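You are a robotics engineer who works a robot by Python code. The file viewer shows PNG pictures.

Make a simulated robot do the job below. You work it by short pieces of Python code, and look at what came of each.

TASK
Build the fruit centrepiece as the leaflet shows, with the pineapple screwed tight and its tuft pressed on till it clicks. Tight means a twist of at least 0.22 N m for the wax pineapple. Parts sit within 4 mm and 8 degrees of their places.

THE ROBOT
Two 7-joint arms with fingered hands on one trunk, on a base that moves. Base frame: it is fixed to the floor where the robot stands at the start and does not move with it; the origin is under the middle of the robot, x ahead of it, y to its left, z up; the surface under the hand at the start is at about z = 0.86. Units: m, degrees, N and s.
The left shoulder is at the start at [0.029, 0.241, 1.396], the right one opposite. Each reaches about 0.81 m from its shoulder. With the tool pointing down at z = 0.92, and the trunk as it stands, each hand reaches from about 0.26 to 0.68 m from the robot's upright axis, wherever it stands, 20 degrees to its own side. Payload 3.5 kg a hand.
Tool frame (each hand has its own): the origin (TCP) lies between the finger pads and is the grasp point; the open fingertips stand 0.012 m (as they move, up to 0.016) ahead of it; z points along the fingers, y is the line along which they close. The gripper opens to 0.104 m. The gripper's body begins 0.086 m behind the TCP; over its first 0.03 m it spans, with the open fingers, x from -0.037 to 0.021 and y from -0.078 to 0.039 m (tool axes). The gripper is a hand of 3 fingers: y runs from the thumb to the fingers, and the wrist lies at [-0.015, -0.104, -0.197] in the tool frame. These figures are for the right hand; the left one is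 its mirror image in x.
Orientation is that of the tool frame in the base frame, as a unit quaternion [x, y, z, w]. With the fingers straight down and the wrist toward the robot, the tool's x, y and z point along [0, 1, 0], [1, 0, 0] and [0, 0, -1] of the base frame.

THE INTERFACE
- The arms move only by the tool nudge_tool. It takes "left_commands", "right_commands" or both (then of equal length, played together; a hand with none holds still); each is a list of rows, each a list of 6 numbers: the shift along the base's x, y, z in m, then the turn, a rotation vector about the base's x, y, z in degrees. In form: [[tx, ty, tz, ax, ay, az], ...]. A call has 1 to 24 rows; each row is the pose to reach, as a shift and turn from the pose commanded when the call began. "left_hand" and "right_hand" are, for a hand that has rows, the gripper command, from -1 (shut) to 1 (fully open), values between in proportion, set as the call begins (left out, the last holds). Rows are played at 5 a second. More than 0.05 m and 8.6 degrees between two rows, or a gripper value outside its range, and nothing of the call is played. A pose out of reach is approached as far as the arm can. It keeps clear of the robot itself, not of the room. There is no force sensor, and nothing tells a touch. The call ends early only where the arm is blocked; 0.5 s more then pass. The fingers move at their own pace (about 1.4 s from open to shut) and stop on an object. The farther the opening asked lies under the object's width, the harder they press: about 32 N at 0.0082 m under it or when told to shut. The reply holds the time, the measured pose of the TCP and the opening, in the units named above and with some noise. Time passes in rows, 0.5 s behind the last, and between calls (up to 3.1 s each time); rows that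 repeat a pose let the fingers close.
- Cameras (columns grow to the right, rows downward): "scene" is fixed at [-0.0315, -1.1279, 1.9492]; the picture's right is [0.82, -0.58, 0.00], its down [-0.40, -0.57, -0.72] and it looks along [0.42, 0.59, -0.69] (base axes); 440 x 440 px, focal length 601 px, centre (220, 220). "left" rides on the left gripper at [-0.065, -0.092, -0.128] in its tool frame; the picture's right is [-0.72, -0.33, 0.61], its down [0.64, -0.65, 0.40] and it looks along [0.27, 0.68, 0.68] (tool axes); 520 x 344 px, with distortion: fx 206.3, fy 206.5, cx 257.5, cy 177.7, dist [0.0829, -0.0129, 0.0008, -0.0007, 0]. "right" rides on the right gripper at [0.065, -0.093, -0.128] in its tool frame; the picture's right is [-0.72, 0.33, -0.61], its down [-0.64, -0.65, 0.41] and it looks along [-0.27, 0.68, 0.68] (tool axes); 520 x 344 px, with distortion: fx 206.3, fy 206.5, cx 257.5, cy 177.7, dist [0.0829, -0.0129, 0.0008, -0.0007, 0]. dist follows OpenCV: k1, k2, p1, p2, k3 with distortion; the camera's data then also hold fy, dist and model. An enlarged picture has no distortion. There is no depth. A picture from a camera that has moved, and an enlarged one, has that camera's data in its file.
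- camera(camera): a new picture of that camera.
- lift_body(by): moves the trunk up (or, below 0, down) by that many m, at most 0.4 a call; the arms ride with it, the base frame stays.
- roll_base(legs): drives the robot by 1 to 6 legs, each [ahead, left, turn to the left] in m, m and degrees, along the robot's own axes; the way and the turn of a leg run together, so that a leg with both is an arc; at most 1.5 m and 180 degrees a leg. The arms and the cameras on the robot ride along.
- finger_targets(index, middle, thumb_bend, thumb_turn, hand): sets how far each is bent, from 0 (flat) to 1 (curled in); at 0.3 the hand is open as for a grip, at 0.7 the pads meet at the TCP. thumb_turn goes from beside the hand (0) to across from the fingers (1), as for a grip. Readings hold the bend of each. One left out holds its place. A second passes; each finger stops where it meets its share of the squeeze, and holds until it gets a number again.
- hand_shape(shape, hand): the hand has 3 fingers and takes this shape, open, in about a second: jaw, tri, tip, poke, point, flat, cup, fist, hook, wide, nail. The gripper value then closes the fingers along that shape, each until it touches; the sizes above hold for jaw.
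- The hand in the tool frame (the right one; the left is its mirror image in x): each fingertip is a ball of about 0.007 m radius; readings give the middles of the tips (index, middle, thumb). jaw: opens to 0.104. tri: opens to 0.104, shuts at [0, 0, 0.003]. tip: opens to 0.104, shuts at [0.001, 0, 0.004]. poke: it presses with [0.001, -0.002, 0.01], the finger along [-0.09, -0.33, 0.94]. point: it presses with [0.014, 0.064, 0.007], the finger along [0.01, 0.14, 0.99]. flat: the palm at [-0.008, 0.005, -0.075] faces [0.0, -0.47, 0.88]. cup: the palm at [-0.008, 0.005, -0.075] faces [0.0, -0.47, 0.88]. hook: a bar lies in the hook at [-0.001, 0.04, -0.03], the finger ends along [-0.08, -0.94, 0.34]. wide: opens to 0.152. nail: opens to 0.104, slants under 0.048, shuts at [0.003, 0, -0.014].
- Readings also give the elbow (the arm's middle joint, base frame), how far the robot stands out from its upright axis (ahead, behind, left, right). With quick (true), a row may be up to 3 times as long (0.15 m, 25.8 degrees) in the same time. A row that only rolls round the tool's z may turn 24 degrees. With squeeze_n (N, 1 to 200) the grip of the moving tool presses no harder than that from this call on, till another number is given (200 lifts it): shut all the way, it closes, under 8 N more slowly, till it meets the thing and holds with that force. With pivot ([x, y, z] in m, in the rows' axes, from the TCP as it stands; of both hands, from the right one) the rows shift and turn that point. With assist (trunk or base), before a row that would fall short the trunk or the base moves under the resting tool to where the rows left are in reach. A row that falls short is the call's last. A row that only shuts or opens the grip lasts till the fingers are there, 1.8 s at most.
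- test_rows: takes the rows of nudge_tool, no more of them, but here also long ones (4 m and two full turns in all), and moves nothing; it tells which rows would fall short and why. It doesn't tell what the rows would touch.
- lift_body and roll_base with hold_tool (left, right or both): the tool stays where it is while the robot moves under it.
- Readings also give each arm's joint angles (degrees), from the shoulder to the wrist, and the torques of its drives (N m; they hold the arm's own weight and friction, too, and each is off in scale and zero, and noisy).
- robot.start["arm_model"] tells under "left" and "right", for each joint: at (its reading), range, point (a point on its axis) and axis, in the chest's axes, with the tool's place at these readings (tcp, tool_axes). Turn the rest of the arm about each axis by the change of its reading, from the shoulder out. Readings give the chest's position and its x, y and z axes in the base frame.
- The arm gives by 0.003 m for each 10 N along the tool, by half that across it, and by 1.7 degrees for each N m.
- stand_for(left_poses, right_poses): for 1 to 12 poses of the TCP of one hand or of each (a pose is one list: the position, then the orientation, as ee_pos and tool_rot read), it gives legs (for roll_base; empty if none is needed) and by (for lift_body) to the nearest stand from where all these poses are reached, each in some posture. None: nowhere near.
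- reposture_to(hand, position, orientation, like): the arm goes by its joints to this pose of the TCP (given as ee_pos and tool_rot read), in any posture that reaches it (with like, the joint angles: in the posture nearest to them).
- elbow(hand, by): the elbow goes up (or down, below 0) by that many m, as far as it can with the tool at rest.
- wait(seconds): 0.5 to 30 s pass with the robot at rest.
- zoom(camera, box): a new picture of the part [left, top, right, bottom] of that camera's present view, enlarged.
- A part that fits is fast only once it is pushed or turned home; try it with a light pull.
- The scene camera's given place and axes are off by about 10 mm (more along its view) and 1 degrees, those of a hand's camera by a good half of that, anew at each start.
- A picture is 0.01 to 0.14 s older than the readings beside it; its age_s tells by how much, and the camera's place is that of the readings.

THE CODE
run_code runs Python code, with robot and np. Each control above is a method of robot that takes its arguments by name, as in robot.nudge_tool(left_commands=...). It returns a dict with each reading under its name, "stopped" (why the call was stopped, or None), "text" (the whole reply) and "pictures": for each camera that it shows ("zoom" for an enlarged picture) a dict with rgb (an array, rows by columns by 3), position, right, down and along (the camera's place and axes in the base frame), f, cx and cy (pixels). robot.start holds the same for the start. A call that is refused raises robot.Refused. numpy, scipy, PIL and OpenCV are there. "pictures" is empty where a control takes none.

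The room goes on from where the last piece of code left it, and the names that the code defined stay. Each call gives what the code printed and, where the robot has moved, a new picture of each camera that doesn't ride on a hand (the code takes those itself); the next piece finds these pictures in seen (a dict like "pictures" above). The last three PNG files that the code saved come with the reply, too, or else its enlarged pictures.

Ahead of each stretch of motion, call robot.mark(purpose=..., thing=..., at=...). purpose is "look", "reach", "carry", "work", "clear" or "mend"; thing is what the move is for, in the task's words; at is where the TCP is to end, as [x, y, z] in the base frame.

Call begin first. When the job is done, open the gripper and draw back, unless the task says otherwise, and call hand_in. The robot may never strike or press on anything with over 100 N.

Request:
begin()

```text
The code runs in /workdir/runs/start0.
t: 0.0
left_ee_pos: [0.4663, -0.0044, 1.2472]
left_tool_rot: [0.707, 0.707, 0.0, 0.0]
left_grip_width: 0.1036
left_shape: jaw
left_bend: [0.3, 0.3, 0.3, 0.97]
left_fingertips: [[-0.0064, 0.058, 0.0026], [0.011, 0.0591, 0.0047], [-0.0004, -0.0593, 0.0018]]
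left_joint angles: [93.4, 14.3, -83.1, 102.8, 56.4, -94.7, 85.0]
left_joint torques: [14.97, -0.32, 7.25, -0.53, -0.56, 0.12, 0.25]
left_elbow: [0.328, 0.2861, 1.4114]
right_ee_pos: [0.3862, -0.4146, 1.2274]
right_tool_rot: [0.707, 0.707, 0.001, 0.0]
right_grip_width: 0.1036
right_shape: jaw
right_bend: [0.3, 0.3, 0.3, 0.97]
right_fingertips: [[0.0058, 0.058, 0.0037], [-0.0108, 0.0594, 0.0045], [0.0002, -0.0594, 0.0022]]
right_joint angles: [-8.3, 146.7, -25.9, 125.4, 65.2, -1.2, 73.6]
right_joint torques: [9.08, 6.58, 3.38, -3.3, 0.04, 0.26, 0.05]
right_elbow: [0.0943, -0.4203, 1.632]
trunk travel left (down, up): [-0.491, 0.264]
robot x, y, heading: [-0.0019, -0.0022, -0.1]
stands out: [0.543, 0.24, 0.34, 0.494]
chest position: [0.0087, -0.0008, 1.3976]
chest axes: [[0.9997, 0.0, -0.0254], [0.0, 1.0, 0.0], [0.0254, 0.0, 0.9997]]
at 0 s; pictures: scene
```

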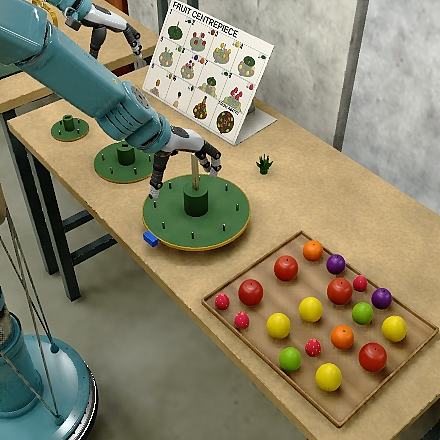

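```python
from PIL import Image
import json
print(robot.start.keys())
print(json.dumps(robot.start['arm_model'],default=str))
def save(p,name,scale=1):
    im=Image.fromarray(np.asarray(p['rgb']).astype(np.uint8))
    if scale!=1: im=im.resize((int(im.width*scale),int(im.height*scale)),Image.LANCZOS)
    im.save(name)
z=robot.zoom(camera='scene',box=[135,0,285,150])
p=z['pictures']['zoom'];print(p['rgb'].shape,{k:v for k,v in p.items() if k!='rgb'})
save(p,'leaf.png',2)
for c in ['left','right']:
    r=robot.camera(camera=c);p=r['pictures'][c];print({k:v for k,v in p.items() if k!='rgb'});save(p,c+'.png',2)
```

```text
dict_keys(['stopped', 'text', 't', 'left_ee_pos', 'left_tool_rot', 'left_grip_width', 'left_shape', 'left_bend', 'left_fingertips', 'left_joint angles', 'left_joint torques', 'left_elbow', 'right_ee_pos', 'right_tool_rot', 'right_grip_width', 'right_shape', 'right_bend', 'right_fingertips', 'right_joint angles', 'right_joint torques', 'right_elbow', 'trunk travel left (down, up)', 'robot x, y, heading', 'stands out', 'chest position', 'chest axes', 'pictures', 'arm_model'])
{"left": {"at": [93.43, 14.3, -83.1, 102.82, 56.4, -94.7, 85.0], "range": [[-66.0, 170.0], [-23.0, 147.0], [-147.0, 147.0], [2.0, 144.0], [-164.0, 164.0], [-115.0, 115.0], [-172.0, 172.0]], "point": [[0.02, 0.1735, 0.0], [0.02, 0.2405, 0.0], [0.1075, 0.2629, 0.0052], [0.3186, 0.2874, 0.0213], [0.3487, 0.1997, 0.0344], [0.3519, 0.0118, 0.0568], [0.3861, 0.0118, 0.0137]], "axis": [[0.0, -1.0, 0.0], [-0.0598, 0.0, 0.9982], [-0.9673, -0.247, -0.058], [0.089, -0.1163, -0.9892], [-0.0171, 0.9928, -0.1183], [-0.7802, -0.0873, -0.6194], [-0.6218, 0.0, 0.7832]], "slides": [false, false, false, false, false, false, false], "tcp": [0.4613, -0.0033, -0.1378], "tool_axes": [[-0.0002, 1.0, -0.0001],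 [0.9997, 0.0002, 0.0252], [0.0252, -0.0001, -0.9997]]}, "right": {"at": [-8.28, 146.68, -25.94, 125.44, 65.19, -1.21, 73.55], "range": [[-66.0, 170.0], [-23.0, 147.0], [-147.0, 147.0], [2.0, 144.0], [-164.0, 164.0], [-115.0, 115.0], [-172.0, 172.0]], "point": [[0.02, -0.1735, 0.0], [0.02, -0.2405, 0.0], [0.0309, -0.2902, 0.0748], [0.0809, -0.4167, 0.2388], [0.1538, -0.4338, 0.1827], [0.2725, -0.4299, 0.0353], [0.3067, -0.4298, -0.0078]], "axis": [[0.0, -1.0, 0.0], [-0.9896, 0.0, 0.144], [0.1203, -0.5494, 0.8269], [0.504, 0.7514, 0.4259], [0.627, 0.0208, -0.7787], [0.7507, -0.2832, 0.5968], [0.6225, 0.0006, -0.7826]], "slides": [false, false, false, false, false, false, false], "tcp": [0.382, -0.4146, -0.1592], "tool_axes": [[-0.0003, 1.0, 0.0006], [0.9997, 0.0003, 0.0261], [0.0261, 0.0006, -0.9997]]}}
(440, 440, 3) {'position': array([-0.0315, -1.1279,  1.9492]), 'right': array([ 0.817 , -0.5767,  0.    ]), 'down': array([-0.4001, -0.5668, -0.7202]), 'along': array([ 0.4153,  0.5883, -0.6938]), 'f': 1762.4, 'cx': 249.3, 'cy': 645.3, 'age_s': 0.068}
{'position': array([ 0.3742, -0.0708,  1.3747]), 'right': array([-0.3254, -0.7203, -0.6126]), 'down': array([-0.6527,  0.6399, -0.4057]), 'along': array([ 0.6843,  0.2678, -0.6783]), 'f': 206.3, 'cx': 257.5, 'cy': 177.7, 'fy': 206.5, 'dist': array([ 0.0829, -0.0129,  0.0008, -0.0007,  0.    ]), 'model': 'radial', 'age_s': 0.031}
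{'position': array([ 0.293 , -0.35  ,  1.3539]), 'right': array([ 0.3263, -0.7191,  0.6135]), 'down': array([-0.6527, -0.6408, -0.4041]), 'along': array([ 0.6837, -0.2687, -0.6785]), 'f': 206.3, 'cx': 257.5, 'cy': 177.7, 'fy': 206.5, 'dist': array([ 0.0829, -0.0129,  0.0008, -0.0007,  0.    ]), 'model': 'radial', 'age_s': 0.046}
at 0 s; pictures: leaf.png, left.png, right.png
```

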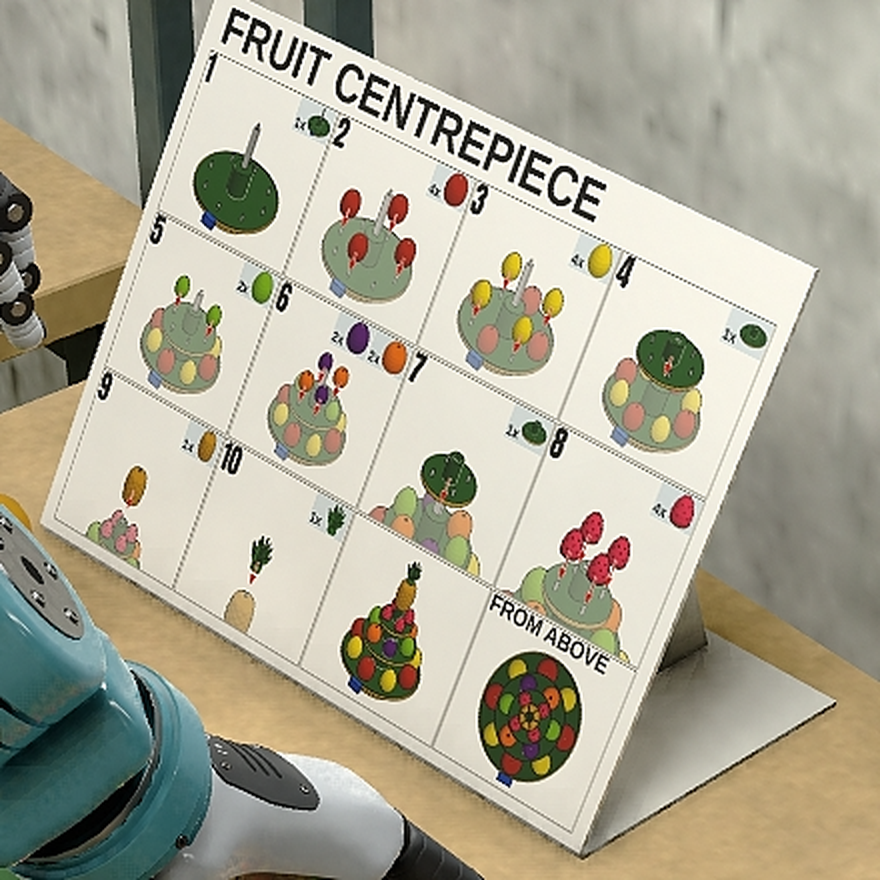

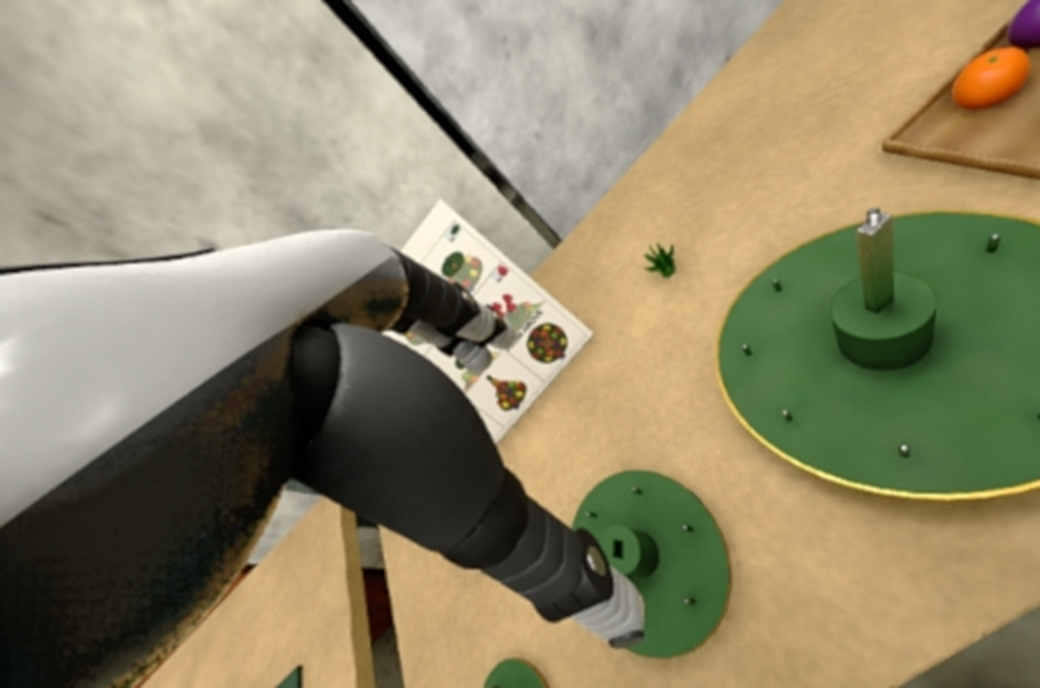

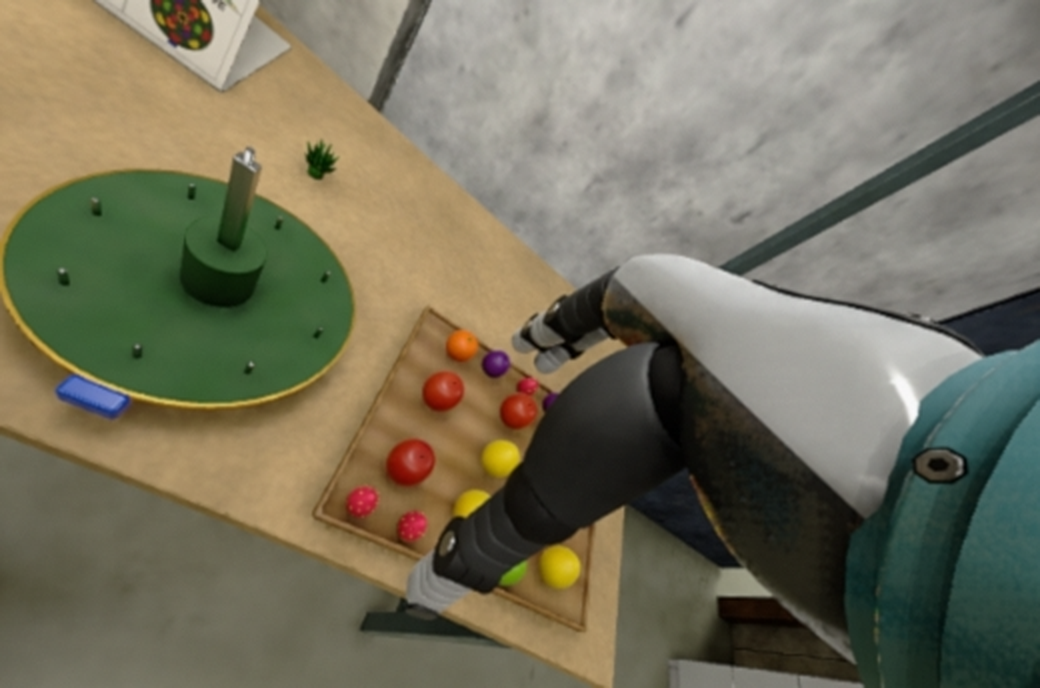

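```python
def zoom(cam,box,name=None,scale=2):
    z=robot.zoom(camera=cam,box=list(box));p=z['pictures']['zoom']
    if name: save(p,name,scale)
    return p
zoom('scene',[150,10,215,75],'a.png');zoom('scene',[205,30,275,100],'b.png');zoom('scene',[180,80,250,150],'c.png')
```

```text
at 0 s; pictures: a.png, b.png, c.png
```

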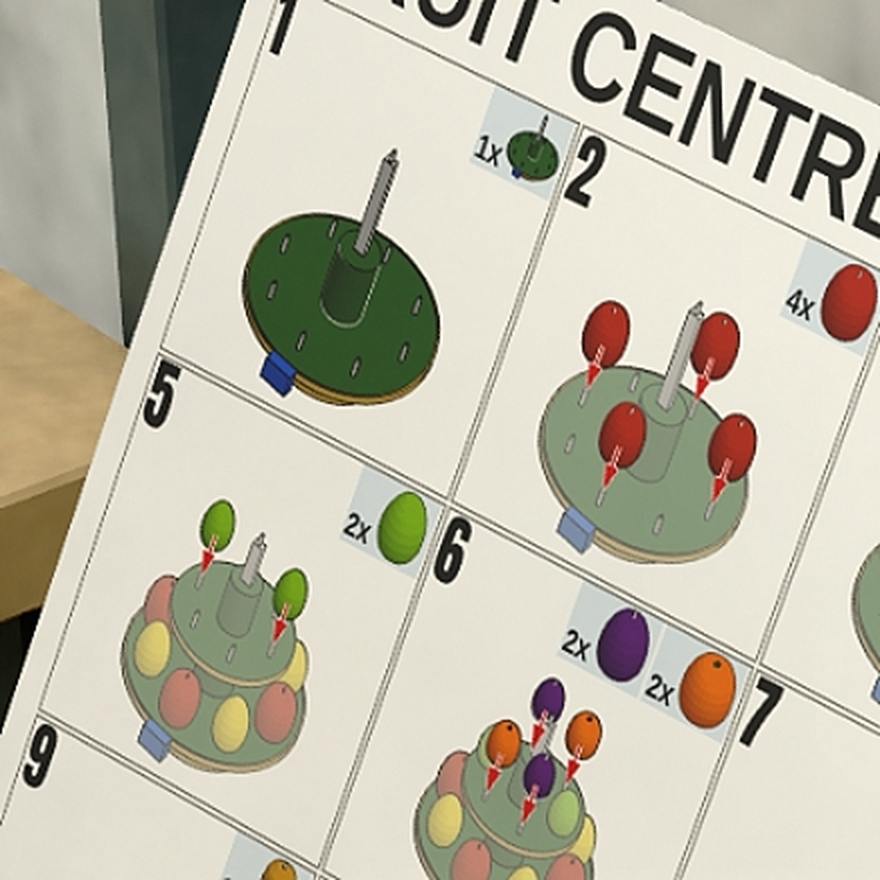

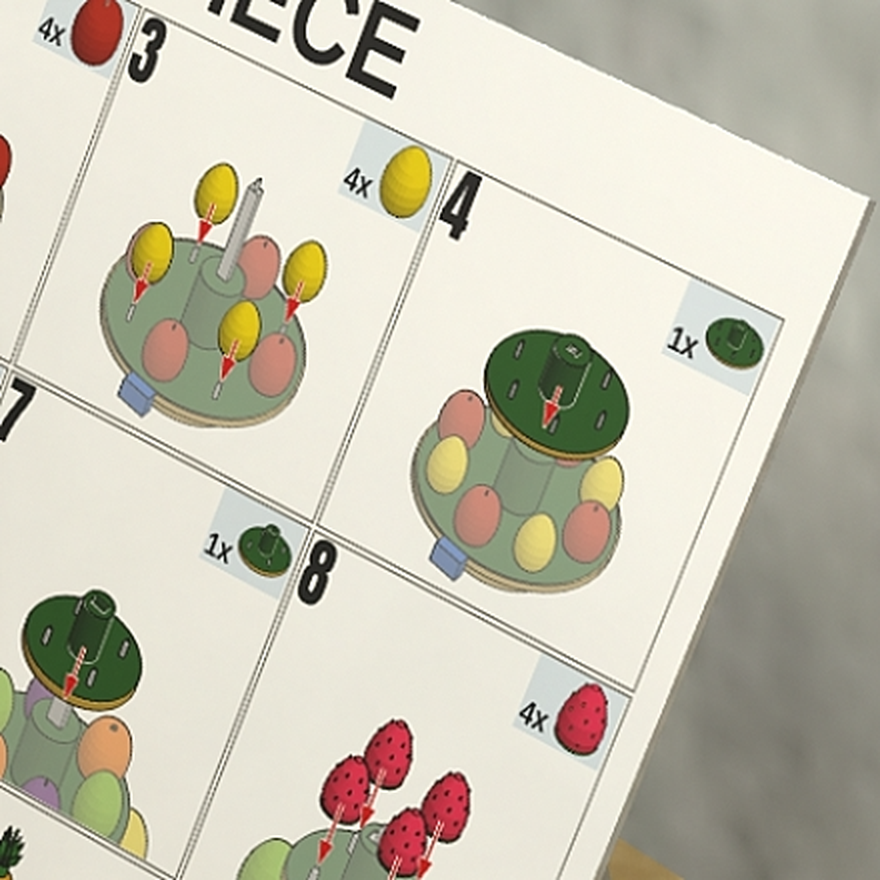

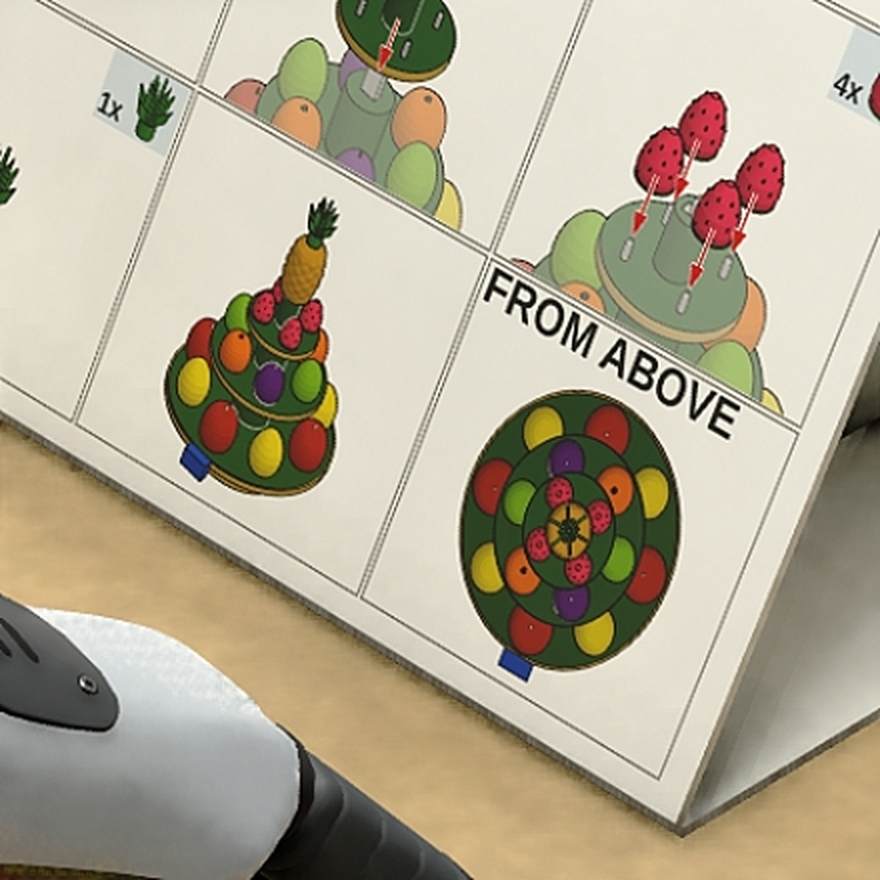

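```python
zoom('scene',[140,55,210,125],'a.png');zoom('scene',[0,0,180,180],'b.png');zoom('scene',[120,130,290,300],'c.png')
```

```text
at 0 s; pictures: a.png, b.png, c.png
```

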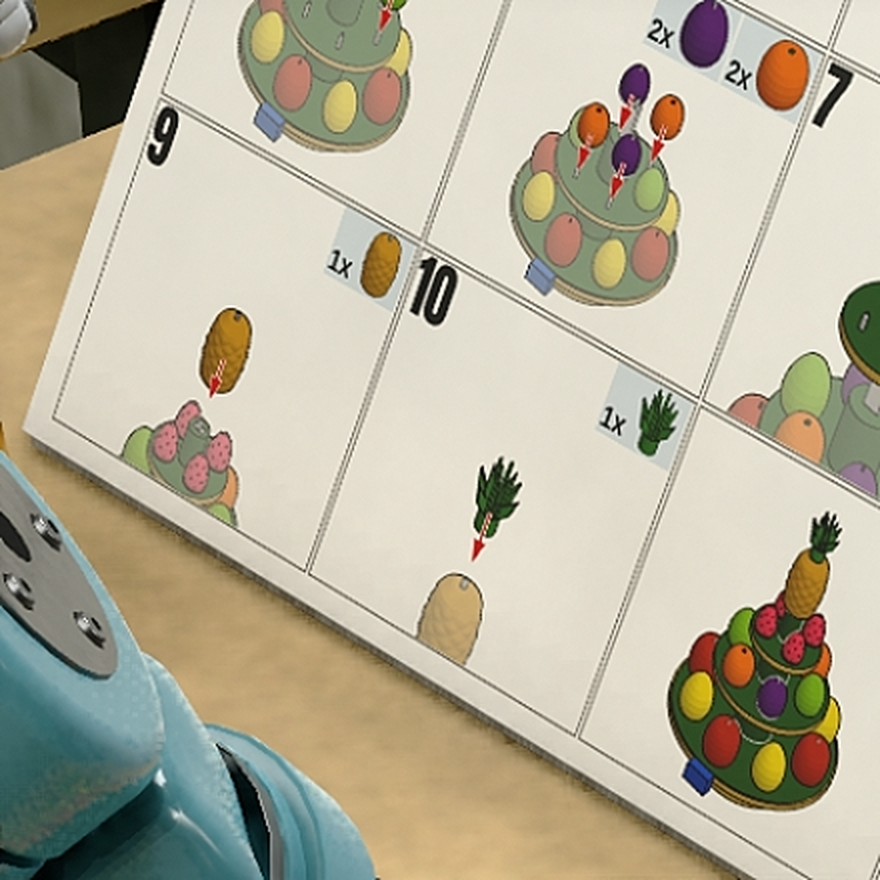

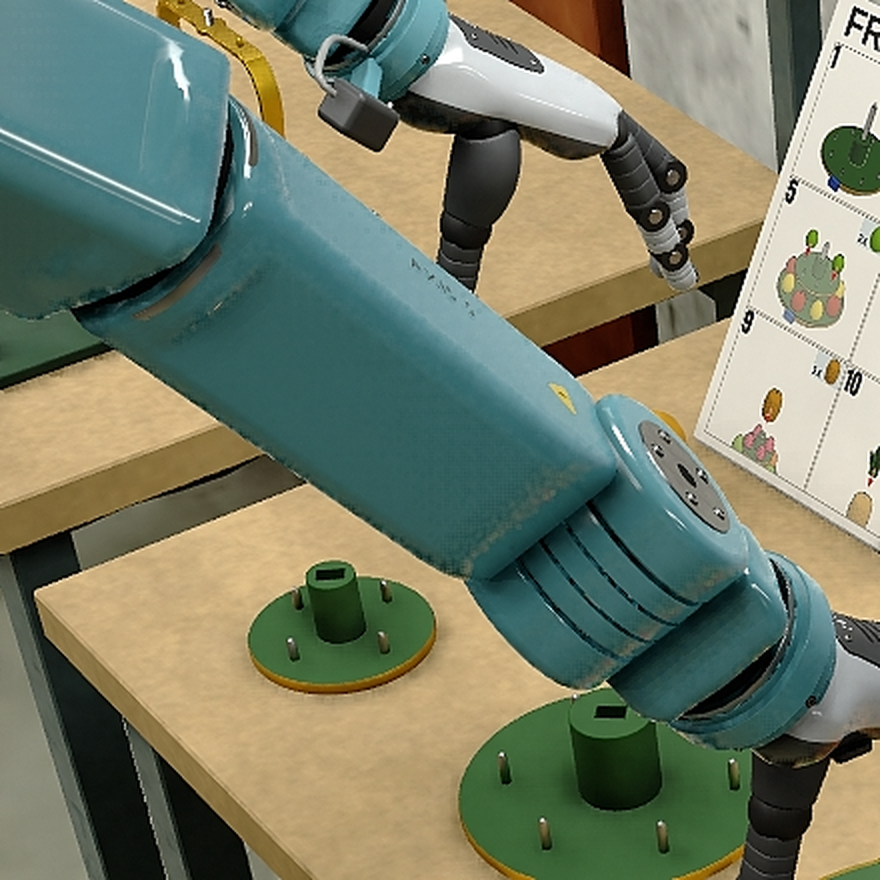

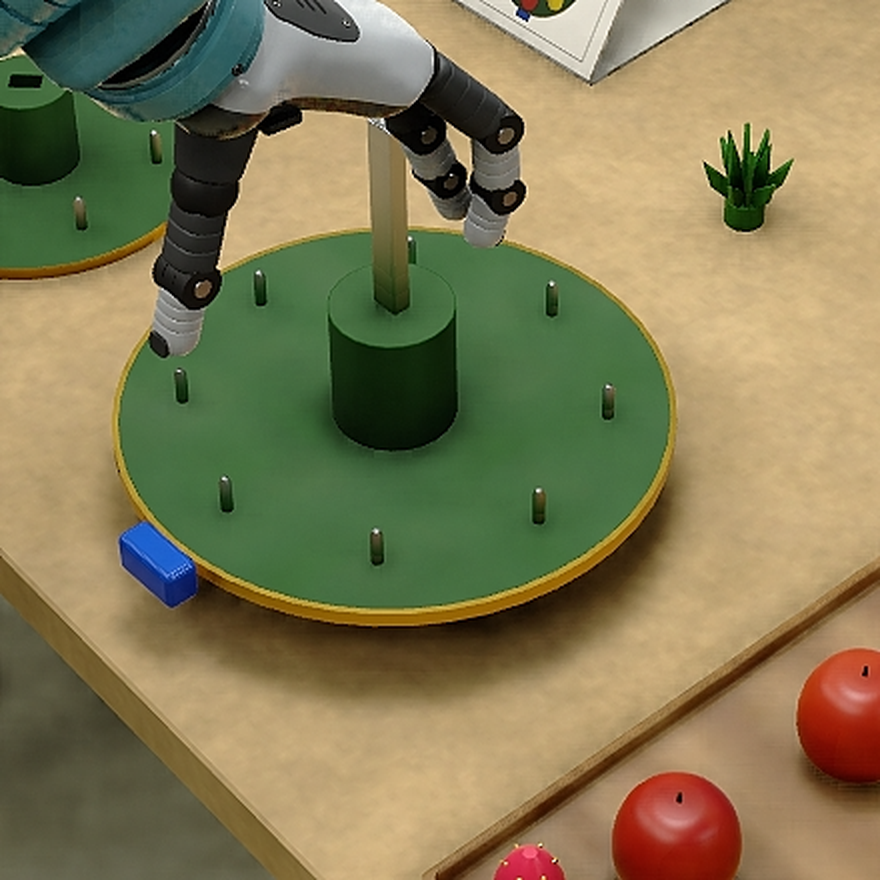

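```python
import cv2
from scipy.spatial.transform import Rotation as Rot
def ray(p,u,v):
    if 'dist' in p and p.get('dist') is not None and np.any(np.array(p['dist'])!=0):
        K=np.array([[p['f'],0,p['cx']],[0,p.get('fy',p['f']),p['cy']],[0,0,1.]])
        x,y=cv2.undistortPoints(np.array([[[u,v]]],float),K,np.array(p['dist'],float))[0,0]
    else:
        x=(u-p['cx'])/p['f'];y=(v-p['cy'])/p.get('fy',p['f'])
    d=np.array(p['right'])*x+np.array(p['down'])*y+np.array(p['along'])
    return np.array(p['position'],float),d/np.linalg.norm(d)
def onz(p,u,v,z):
    o,d=ray(p,u,v);return o+d*(z-o[2])/d[2]
def proj(p,X):
    X=np.atleast_2d(X)-np.array(p['position'])
    x=X@np.array(p['right']);y=X@np.array(p['down']);z=X@np.array(p['along'])
    x=x/z;y=y/z
    if p.get('dist') is not None:
        k1,k2,p1,p2,k3=p['dist'];r2=x*x+y*y;k=1+k1*r2+k2*r2**2+k3*r2**3
        x,y=x*k+2*p1*x*y+p2*(r2+2*x*x),y*k+p1*(r2+2*y*y)+2*p2*x*y
    return np.c_[x*p['f']+p['cx'],y*p.get('fy',p['f'])+p['cy']]
def tri(obs):
    A=np.zeros((3,3));b=np.zeros(3);rs=[ray(*o) for o in obs]
    for o,d in rs:
        M=np.eye(3)-np.outer(d,d);A+=M;b+=M@o
    X=np.linalg.solve(A,b)
    return X,[np.linalg.norm(np.cross(X-o,d)) for o,d in rs]
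pz=zoom('scene',[205,90,260,145],'a.png')
pl=zoom('left',[330,70,520,260],'b.png');print(pl['rgb'].shape,{k:v for k,v in pl.items() if k!='rgb'})
pr=zoom('right',[0,45,190,235],'c.png');print(pr['rgb'].shape,{k:v for k,v in pr.items() if k!='rgb'})
```

```text
(347, 520, 3) {'position': array([ 0.3742, -0.0708,  1.3747]), 'right': array([-0.3254, -0.7203, -0.6126]), 'down': array([-0.6527,  0.6399, -0.4057]), 'along': array([ 0.6843,  0.2678, -0.6783]), 'f': 386.2, 'cx': 42.0, 'cy': 195.9, 'age_s': 0.031}
(347, 520, 3) {'position': array([ 0.293 , -0.35  ,  1.3539]), 'right': array([ 0.3263, -0.7191,  0.6135]), 'down': array([-0.6527, -0.6408, -0.4041]), 'along': array([ 0.6837, -0.2687, -0.6785]), 'f': 388.1, 'cx': 480.1, 'cy': 240.6, 'age_s': 0.046}
at 0 s; pictures: a.png, b.png, c.png
```

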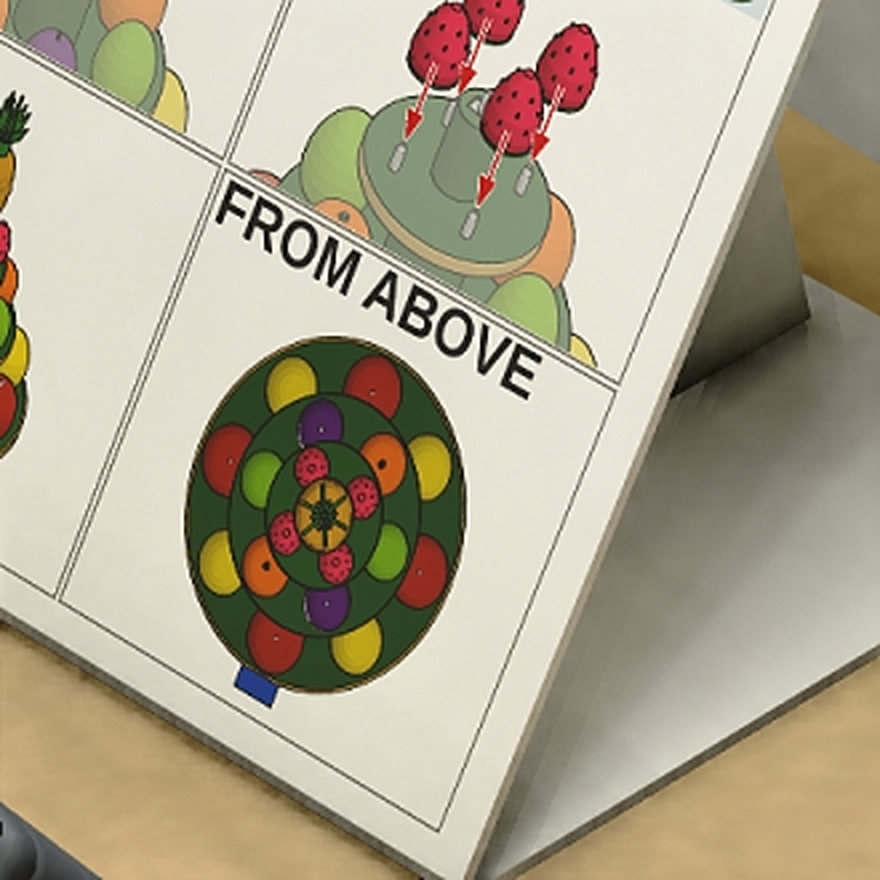

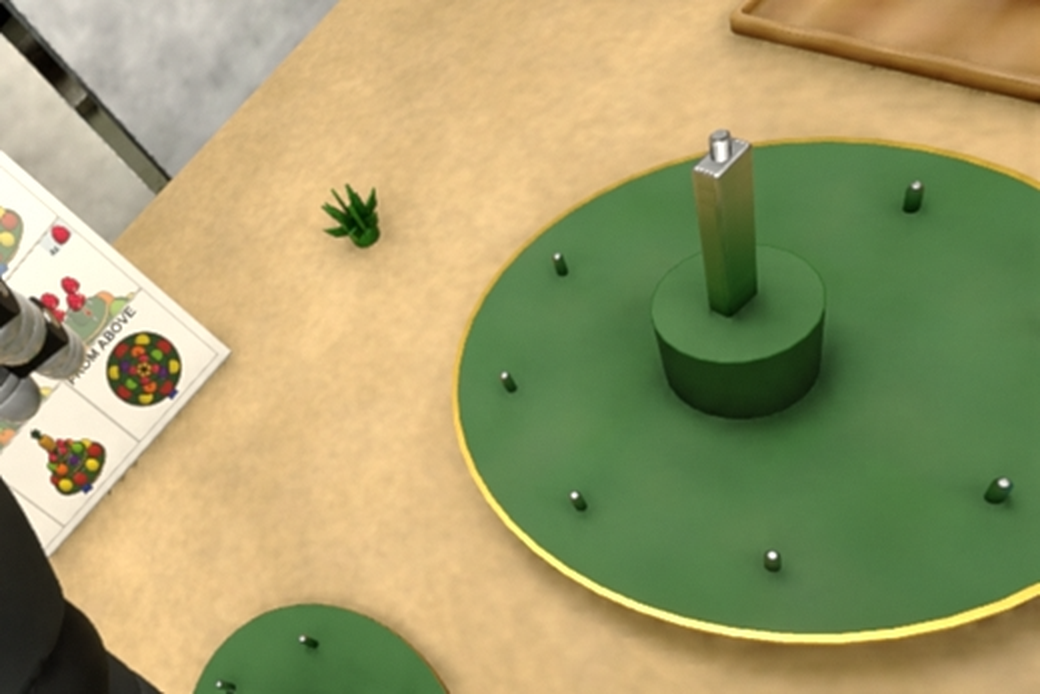

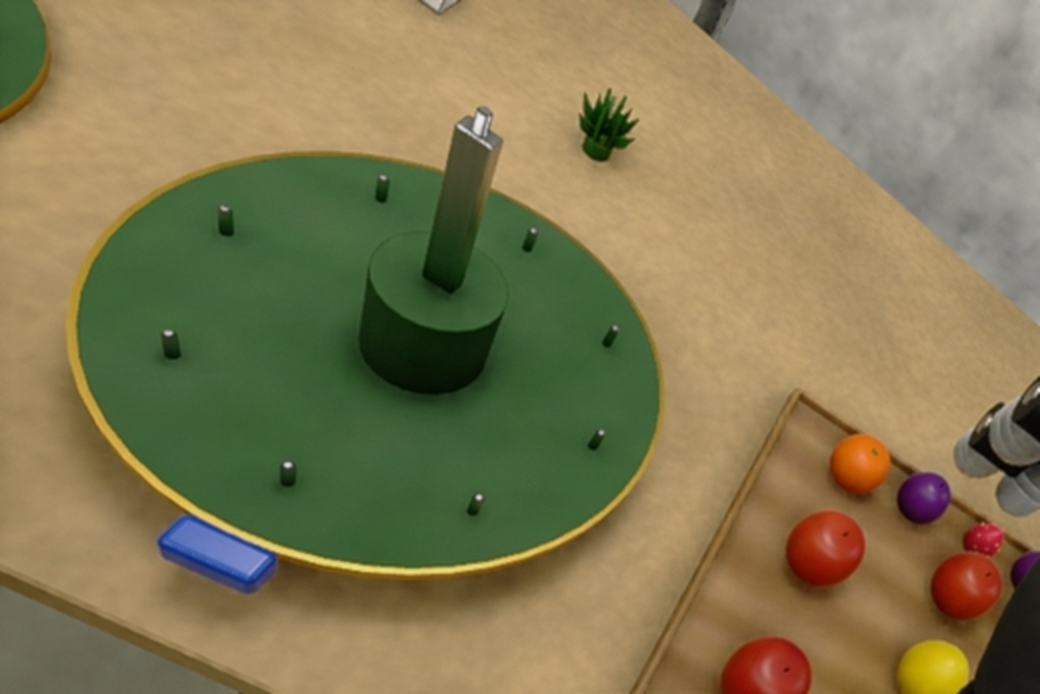

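```python
src=np.float32([[222,172],[615,388],[439,831],[61,599]])/2
for (u,v) in src: print(onz(pz,u,v,0.9))
H=cv2.getPerspectiveTransform(src,np.float32([[0,0],[800,0],[800,800],[0,800]]))
Image.fromarray(cv2.warpPerspective(pz['rgb'],H,(800,800),flags=cv2.INTER_CUBIC)).save('a.png')
ps=zoom('scene',[120,130,290,300])
def h(p,u,v): return (p,u/2-.25,v/2-.25)
# pin tips
feat={'stud':[(pl,721,135),(pr,484,110)],
'p0':[(ps,225,480),(pr,288,465)],
'p1':[(ps,377,532),(pr,479,497)],
'p2':[(ps,539,491),(pr,601,432)],
'p3':[(ps,609,387),(pr,615,328),(pl,917,184)],
'p4':[(ps,552,284),(pr,533,229),],
'p5':[(ps,412,239),(pr,383,178),(pl,558,255)],
'p6':[(ps,259,273),(pr,224,209),(pl,505,375)],
'p7':[(ps,180,371),(pr,168,334),(pl,575,495)],
}
for k,o in feat.items():
    X,e=tri([h(*a) for a in o]);print(k,X.round(4),np.round(e,4))
```

```text
[0.90784651 0.20894285 0.9       ]
[0.92620568 0.10360374 0.9       ]
[0.81487572 0.0083087  0.9       ]
[0.79966743 0.10763546 0.9       ]
stud [ 0.5336 -0.2087  1.101 ] [0.0054 0.0054]
p0 [ 0.4303 -0.2355  0.9774] [0.007 0.007]
p1 [ 0.4747 -0.2896  0.9606] [0.0084 0.0084]
p2 [ 0.5533 -0.3036  0.9492] [0.0105 0.0105]
p3 [ 0.5701 -0.2901  0.9891] [0.0349 0.0145 0.0333]
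p4 [ 0.6438 -0.188   0.9423] [0.0139 0.0139]
p5 [ 0.5737 -0.1695  1.0072] [0.0082 0.0293 0.0224]
p6 [ 0.534  -0.1232  0.978 ] [0.0082 0.0338 0.0413]
p7 [ 0.4946 -0.1175  0.9176] [0.0147 0.035  0.0372]
at 0 s; pictures: a.png
```

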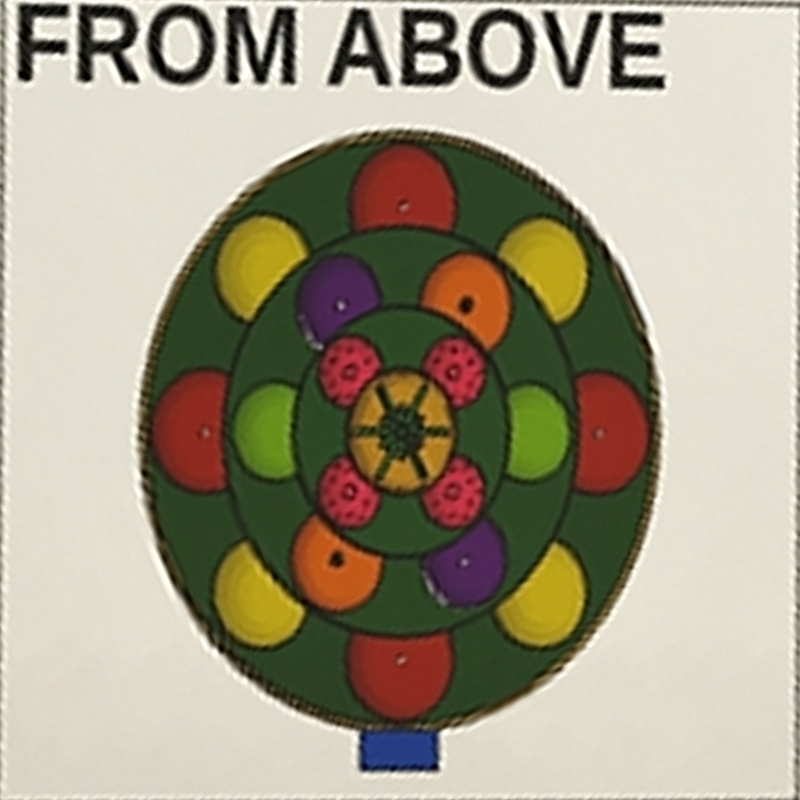

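```python
pt=zoom('scene',[200,215,440,440],'a.png')
zoom('scene',[290,230,400,340],'b.png')
pp=zoom('scene',[40,100,170,200],'c.png')
for n,(u,v) in dict(a=(917,184),b=(558,255),c=(505,375),d=(575,495),e=(772,555),f=(1003,483)).items(): print(n,onz(*h(pl,u,v),0.96).round(3))
for k,o in feat.items(): print(k,[onz(*h(*a),0.96).round(3) for a in o[:2]])
S=robot.start['pictures']['scene']
for n,(u,v) in dict(t1=(303,232),t2=(203,302),t3=(339,427),tuft=(264,172),pl2=(126,162),pl3=(70,130),pine=(135,100),e1=(8,121),e2=(325,440),e3=(440,205)).items(): print(n,onz(S,u,v,0.86).round(3))
```

```text
a [ 0.546 -0.301  0.96 ]
b [ 0.628 -0.192  0.96 ]
c [ 0.59  -0.128  0.96 ]
d [ 0.519 -0.109  0.96 ]
e [ 0.456 -0.146  0.96 ]
f [ 0.437 -0.217  0.96 ]
stud [array([ 0.625, -0.284,  0.96 ]), array([ 0.657, -0.131,  0.96 ])]
p0 [array([ 0.446, -0.219,  0.96 ]), array([ 0.429, -0.229,  0.96 ])]
p1 [array([ 0.484, -0.287,  0.96 ]), array([ 0.466, -0.289,  0.96 ])]
p2 [array([ 0.559, -0.308,  0.96 ]), array([ 0.534, -0.306,  0.96 ])]
p3 [array([ 0.627, -0.27 ,  0.96 ]), array([ 0.595, -0.269,  0.96 ])]
p4 [array([ 0.648, -0.194,  0.96 ]), array([ 0.612, -0.2  ,  0.96 ])]
p5 [array([ 0.611, -0.126,  0.96 ]), array([ 0.574, -0.141,  0.96 ])]
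p6 [array([ 0.536, -0.104,  0.96 ]), array([ 0.505, -0.125,  0.96 ])]
p7 [array([ 0.467, -0.144,  0.96 ]), array([ 0.445, -0.162,  0.96 ])]
t1 [ 0.769 -0.363  0.86 ]
t2 [ 0.433 -0.403  0.86 ]
t3 [ 0.476 -0.806  0.86 ]
tuft [ 0.837 -0.116  0.86 ]
pl2 [0.537 0.151 0.86 ]
pl3 [0.473 0.391 0.86 ]
pine [0.72  0.423 0.86 ]
e1 [0.334 0.549 0.86 ]
e2 [ 0.437 -0.809  0.86 ]
e3 [ 1.136 -0.497  0.86 ]
at 0 s; pictures: a.png, b.png, c.png
```

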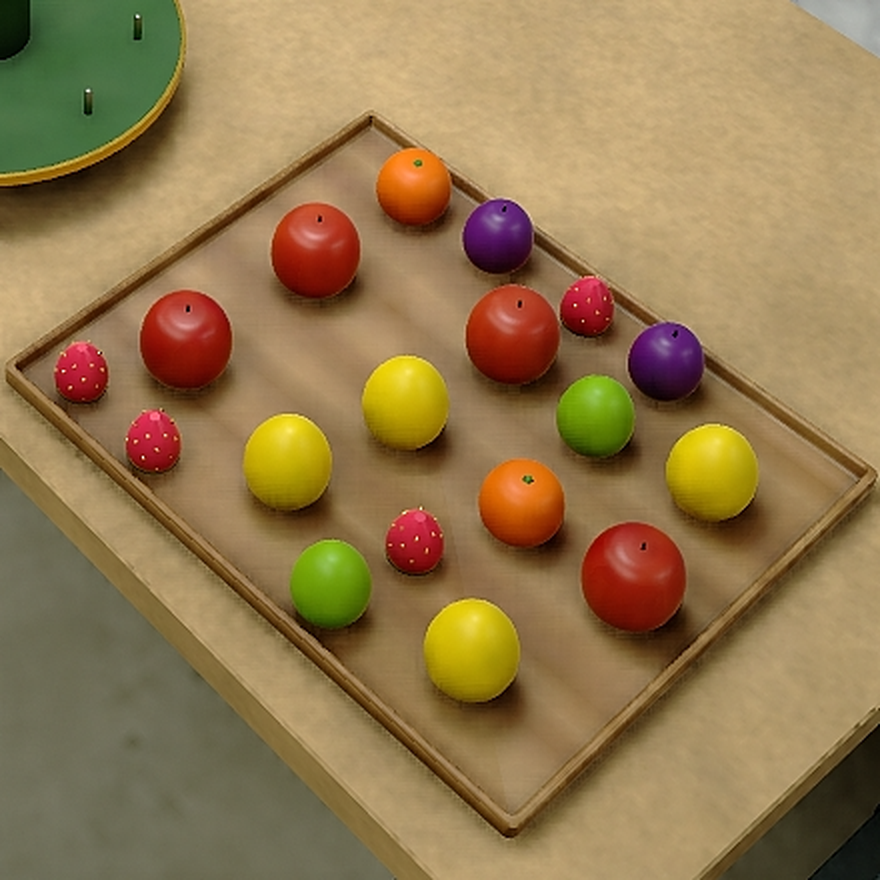

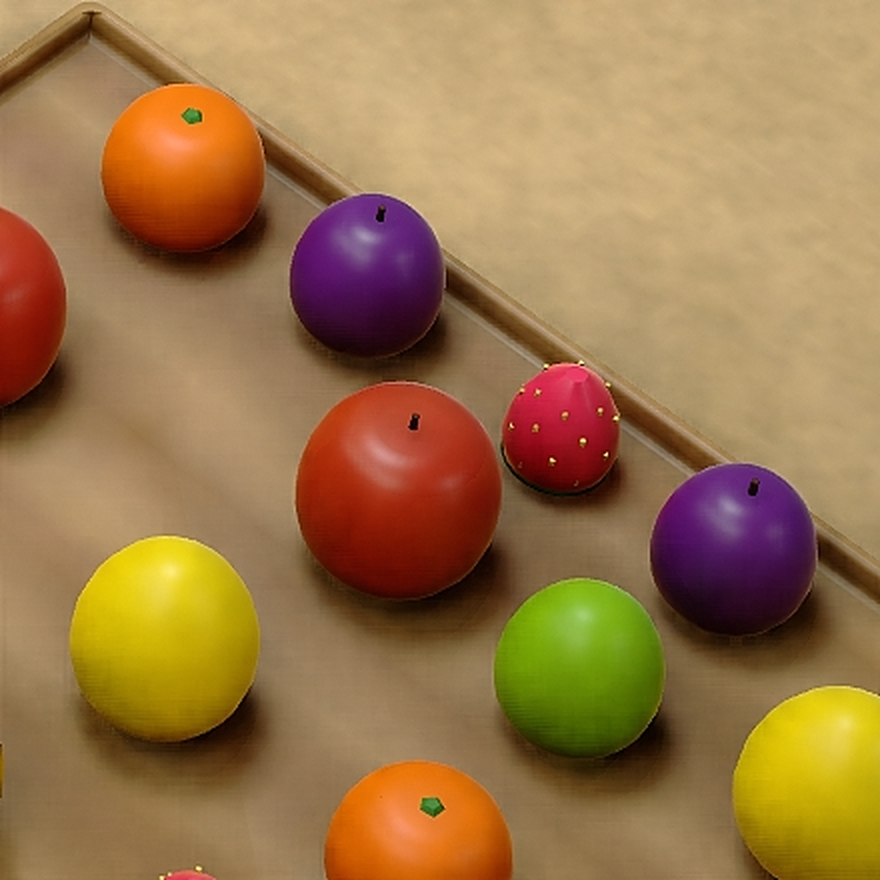

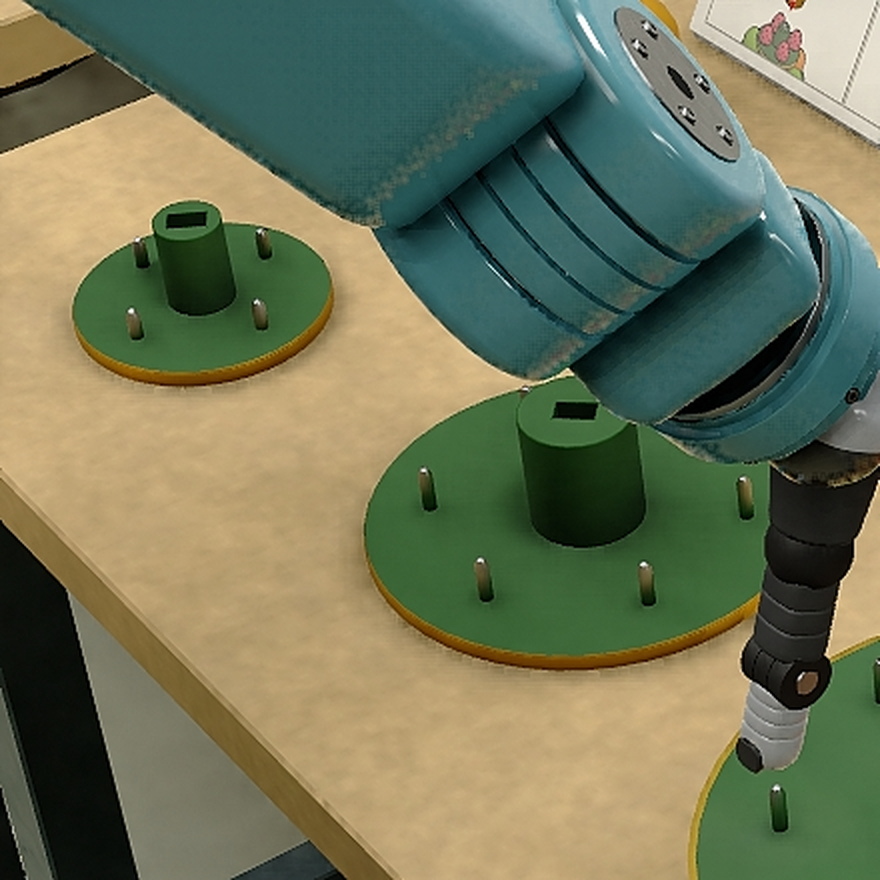

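```python
from scipy.optimize import least_squares
from scipy import ndimage as ndi
CORR={'scene':np.zeros(6),'left':np.zeros(6),'right':np.zeros(6)}
def corr(p,c=None):
    c=CORR[p['cam']] if c is None else c
    R=np.c_[p['right'],p['down'],p['along']]
    U,_,Vt=np.linalg.svd(R);R=U@Vt
    q=dict(p);q['position']=np.array(p['position'])+R@c[:3];R2=R@Rot.from_rotvec(c[3:]).as_matrix()
    q['right'],q['down'],q['along']=R2.T
    return q
def cam(c):
    r=robot.camera(camera=c);p=r['pictures'][c];p['cam']=c;p['reply']={k:v for k,v in r.items() if k!='pictures'};return p
def zoom(c,box,name=None,scale=2):
    z=robot.zoom(camera=c,box=[float(b) for b in box]);p=z['pictures']['zoom'];p['cam']=c
    if name: save(p,name,scale)
    return p
def look(full,X,mag=6,name=None,scale=2):
    u,v=proj(corr(full),X)[0];Hh,W=full['rgb'].shape[:2]
    w=W/mag/2;hh=Hh/mag/2
    u=np.clip(u,w,W-w);v=np.clip(v,hh,Hh-hh)
    return zoom(full['cam'],[round(u-w),round(v-hh),round(u+w),round(v+hh)],name,scale)
F0={c:cam(c) for c in CORR}
print(F0['right']['reply'])
pin0={}
init={'scene':{0:(ps,226,494),1:(ps,377,547),2:(ps,539,505),3:(ps,609,401),4:(ps,552,299),6:(ps,260,288),7:(ps,181,386)},
'right':{0:(pr,288,473),1:(pr,476,504),2:(pr,597,439),3:(pr,611,336),4:(pr,530,239),5:(pr,382,188),6:(pr,225,220),7:(pr,170,344)},
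'left':{2:(pl,913,196),4:(pl,560,264),5:(pl,508,381),6:(pl,577,500),7:(pl,772,559),0:(pl,998,490)}}
tiles=[]
for c in init:
    row=[]
    for k in range(8):
        if k not in init[c]: row.append(np.zeros((160,160,3),np.uint8));continue
        X=onz(*h(*init[c][k]),0.95);p=look(F0[c],X);u,v=proj(p,X)[0]
        pin0[c,k]=(p,u,v)
        t=cv2.getRectSubPix(p['rgb'],(80,80),(float(u),float(v)));row.append(cv2.resize(t,(160,160),interpolation=cv2.INTER_CUBIC))
    tiles.append(np.hstack(row))
Image.fromarray(np.vstack(tiles)).save('a.png')
```

```text
{'stopped': None, 'text': 'taken', 'taken': ''}
at 0 s; pictures: a.png
```

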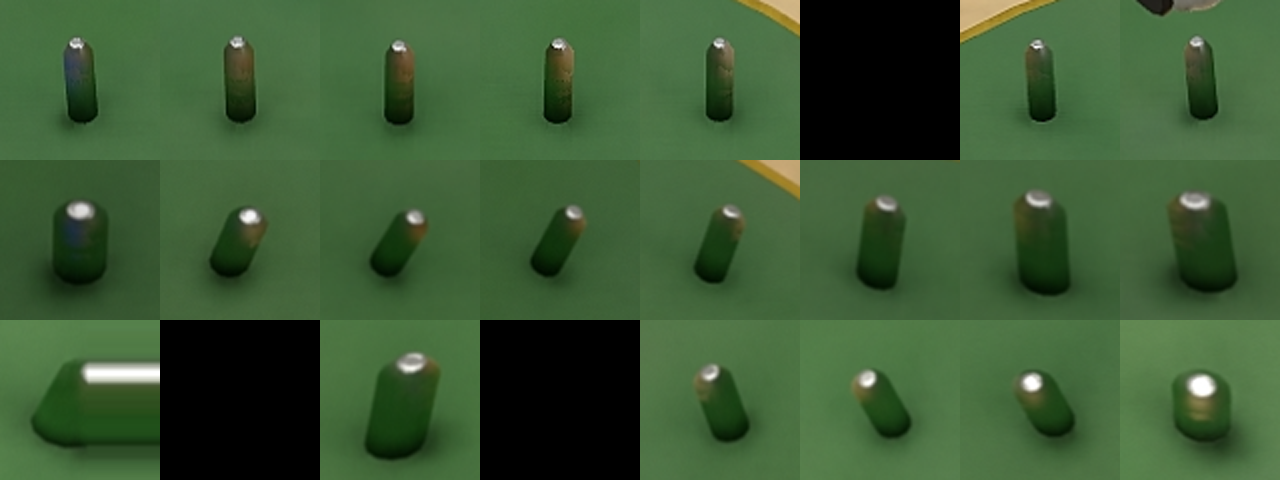

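```python
def meta(p): return {k:v for k,v in p.items() if k not in('rgb','reply')}
def bright(p,u,v,r=35):
    g=p['rgb'].astype(float).min(2);g=cv2.GaussianBlur(g,(0,0),1.0)
    yy,xx=np.mgrid[:g.shape[0],:g.shape[1]]
    m=(xx-u)**2+(yy-v)**2<r*r
    gm=np.where(m,g,0);iy,ix=np.unravel_index(gm.argmax(),g.shape)
    bg=np.median(g[m]);th=bg+0.45*(gm.max()-bg)
    lab,n=ndi.label(gm>th);b=ndi.binary_fill_holes(lab==lab[iy,ix])
    return xx[b].mean(),yy[b].mean(),gm.max(),b.sum()
OBS=[]
for (c,k),(p,u,v) in pin0.items():
    if (c,k)==('left',0): continue
    if c=='scene': b=bright(p,u,v-17,10)
    else: b=bright(p,u,v,35)
    print(c,k,np.round(b,1));OBS.append((meta(p),b[0],b[1],'p%d'%k))
ims=[]
stud={}
for c,X in [('scene',onz(*h(ps,380,118),1.1)),('right',onz(*h(pr,484,112),1.1)),('left',onz(*h(pl,721,137),1.1))]:
    p=look(F0[c],X);u,v=proj(p,X)[0];stud[c]=(p,u,v)
    ims.append(cv2.resize(cv2.getRectSubPix(p['rgb'],(200,200),(float(u),float(v))),(400,400),interpolation=cv2.INTER_CUBIC))
Image.fromarray(np.hstack(ims)).save('a.png')
```

```text
scene 0 [218.7 201.2 183.2  26. ]
scene 1 [220.4 202.  186.2  25. ]
scene 2 [219.6 203.6 193.3  21. ]
scene 3 [220.3 201.6 184.2  22. ]
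scene 4 [220.1 203.2 185.6  21. ]
scene 6 [219.8 203.  167.4  21. ]
scene 7 [217.6 201.3 180.6  23. ]
right 0 [254.6 158.3 215.   70. ]
right 1 [259.4 160.7 237.9  42. ]
right 2 [262.2 160.6 190.2  32. ]
right 3 [263.4 159.  167.5  29. ]
right 4 [259.9 161.  170.7  27. ]
right 5 [258.  157.2 167.7  40. ]
right 6 [252.9 154.2 179.7  57. ]
right 7 [186.5 157.9 190.9  83. ]
left 2 [376.8 157.9 215.   89. ]
left 4 [259.8 161.  198.5  39. ]
left 5 [260.  164.  228.4  41. ]
left 6 [260.3 162.9 253.1  58. ]
left 7 [265.6 164.6 254.5 100. ]
at 0 s; pictures: a.png
```

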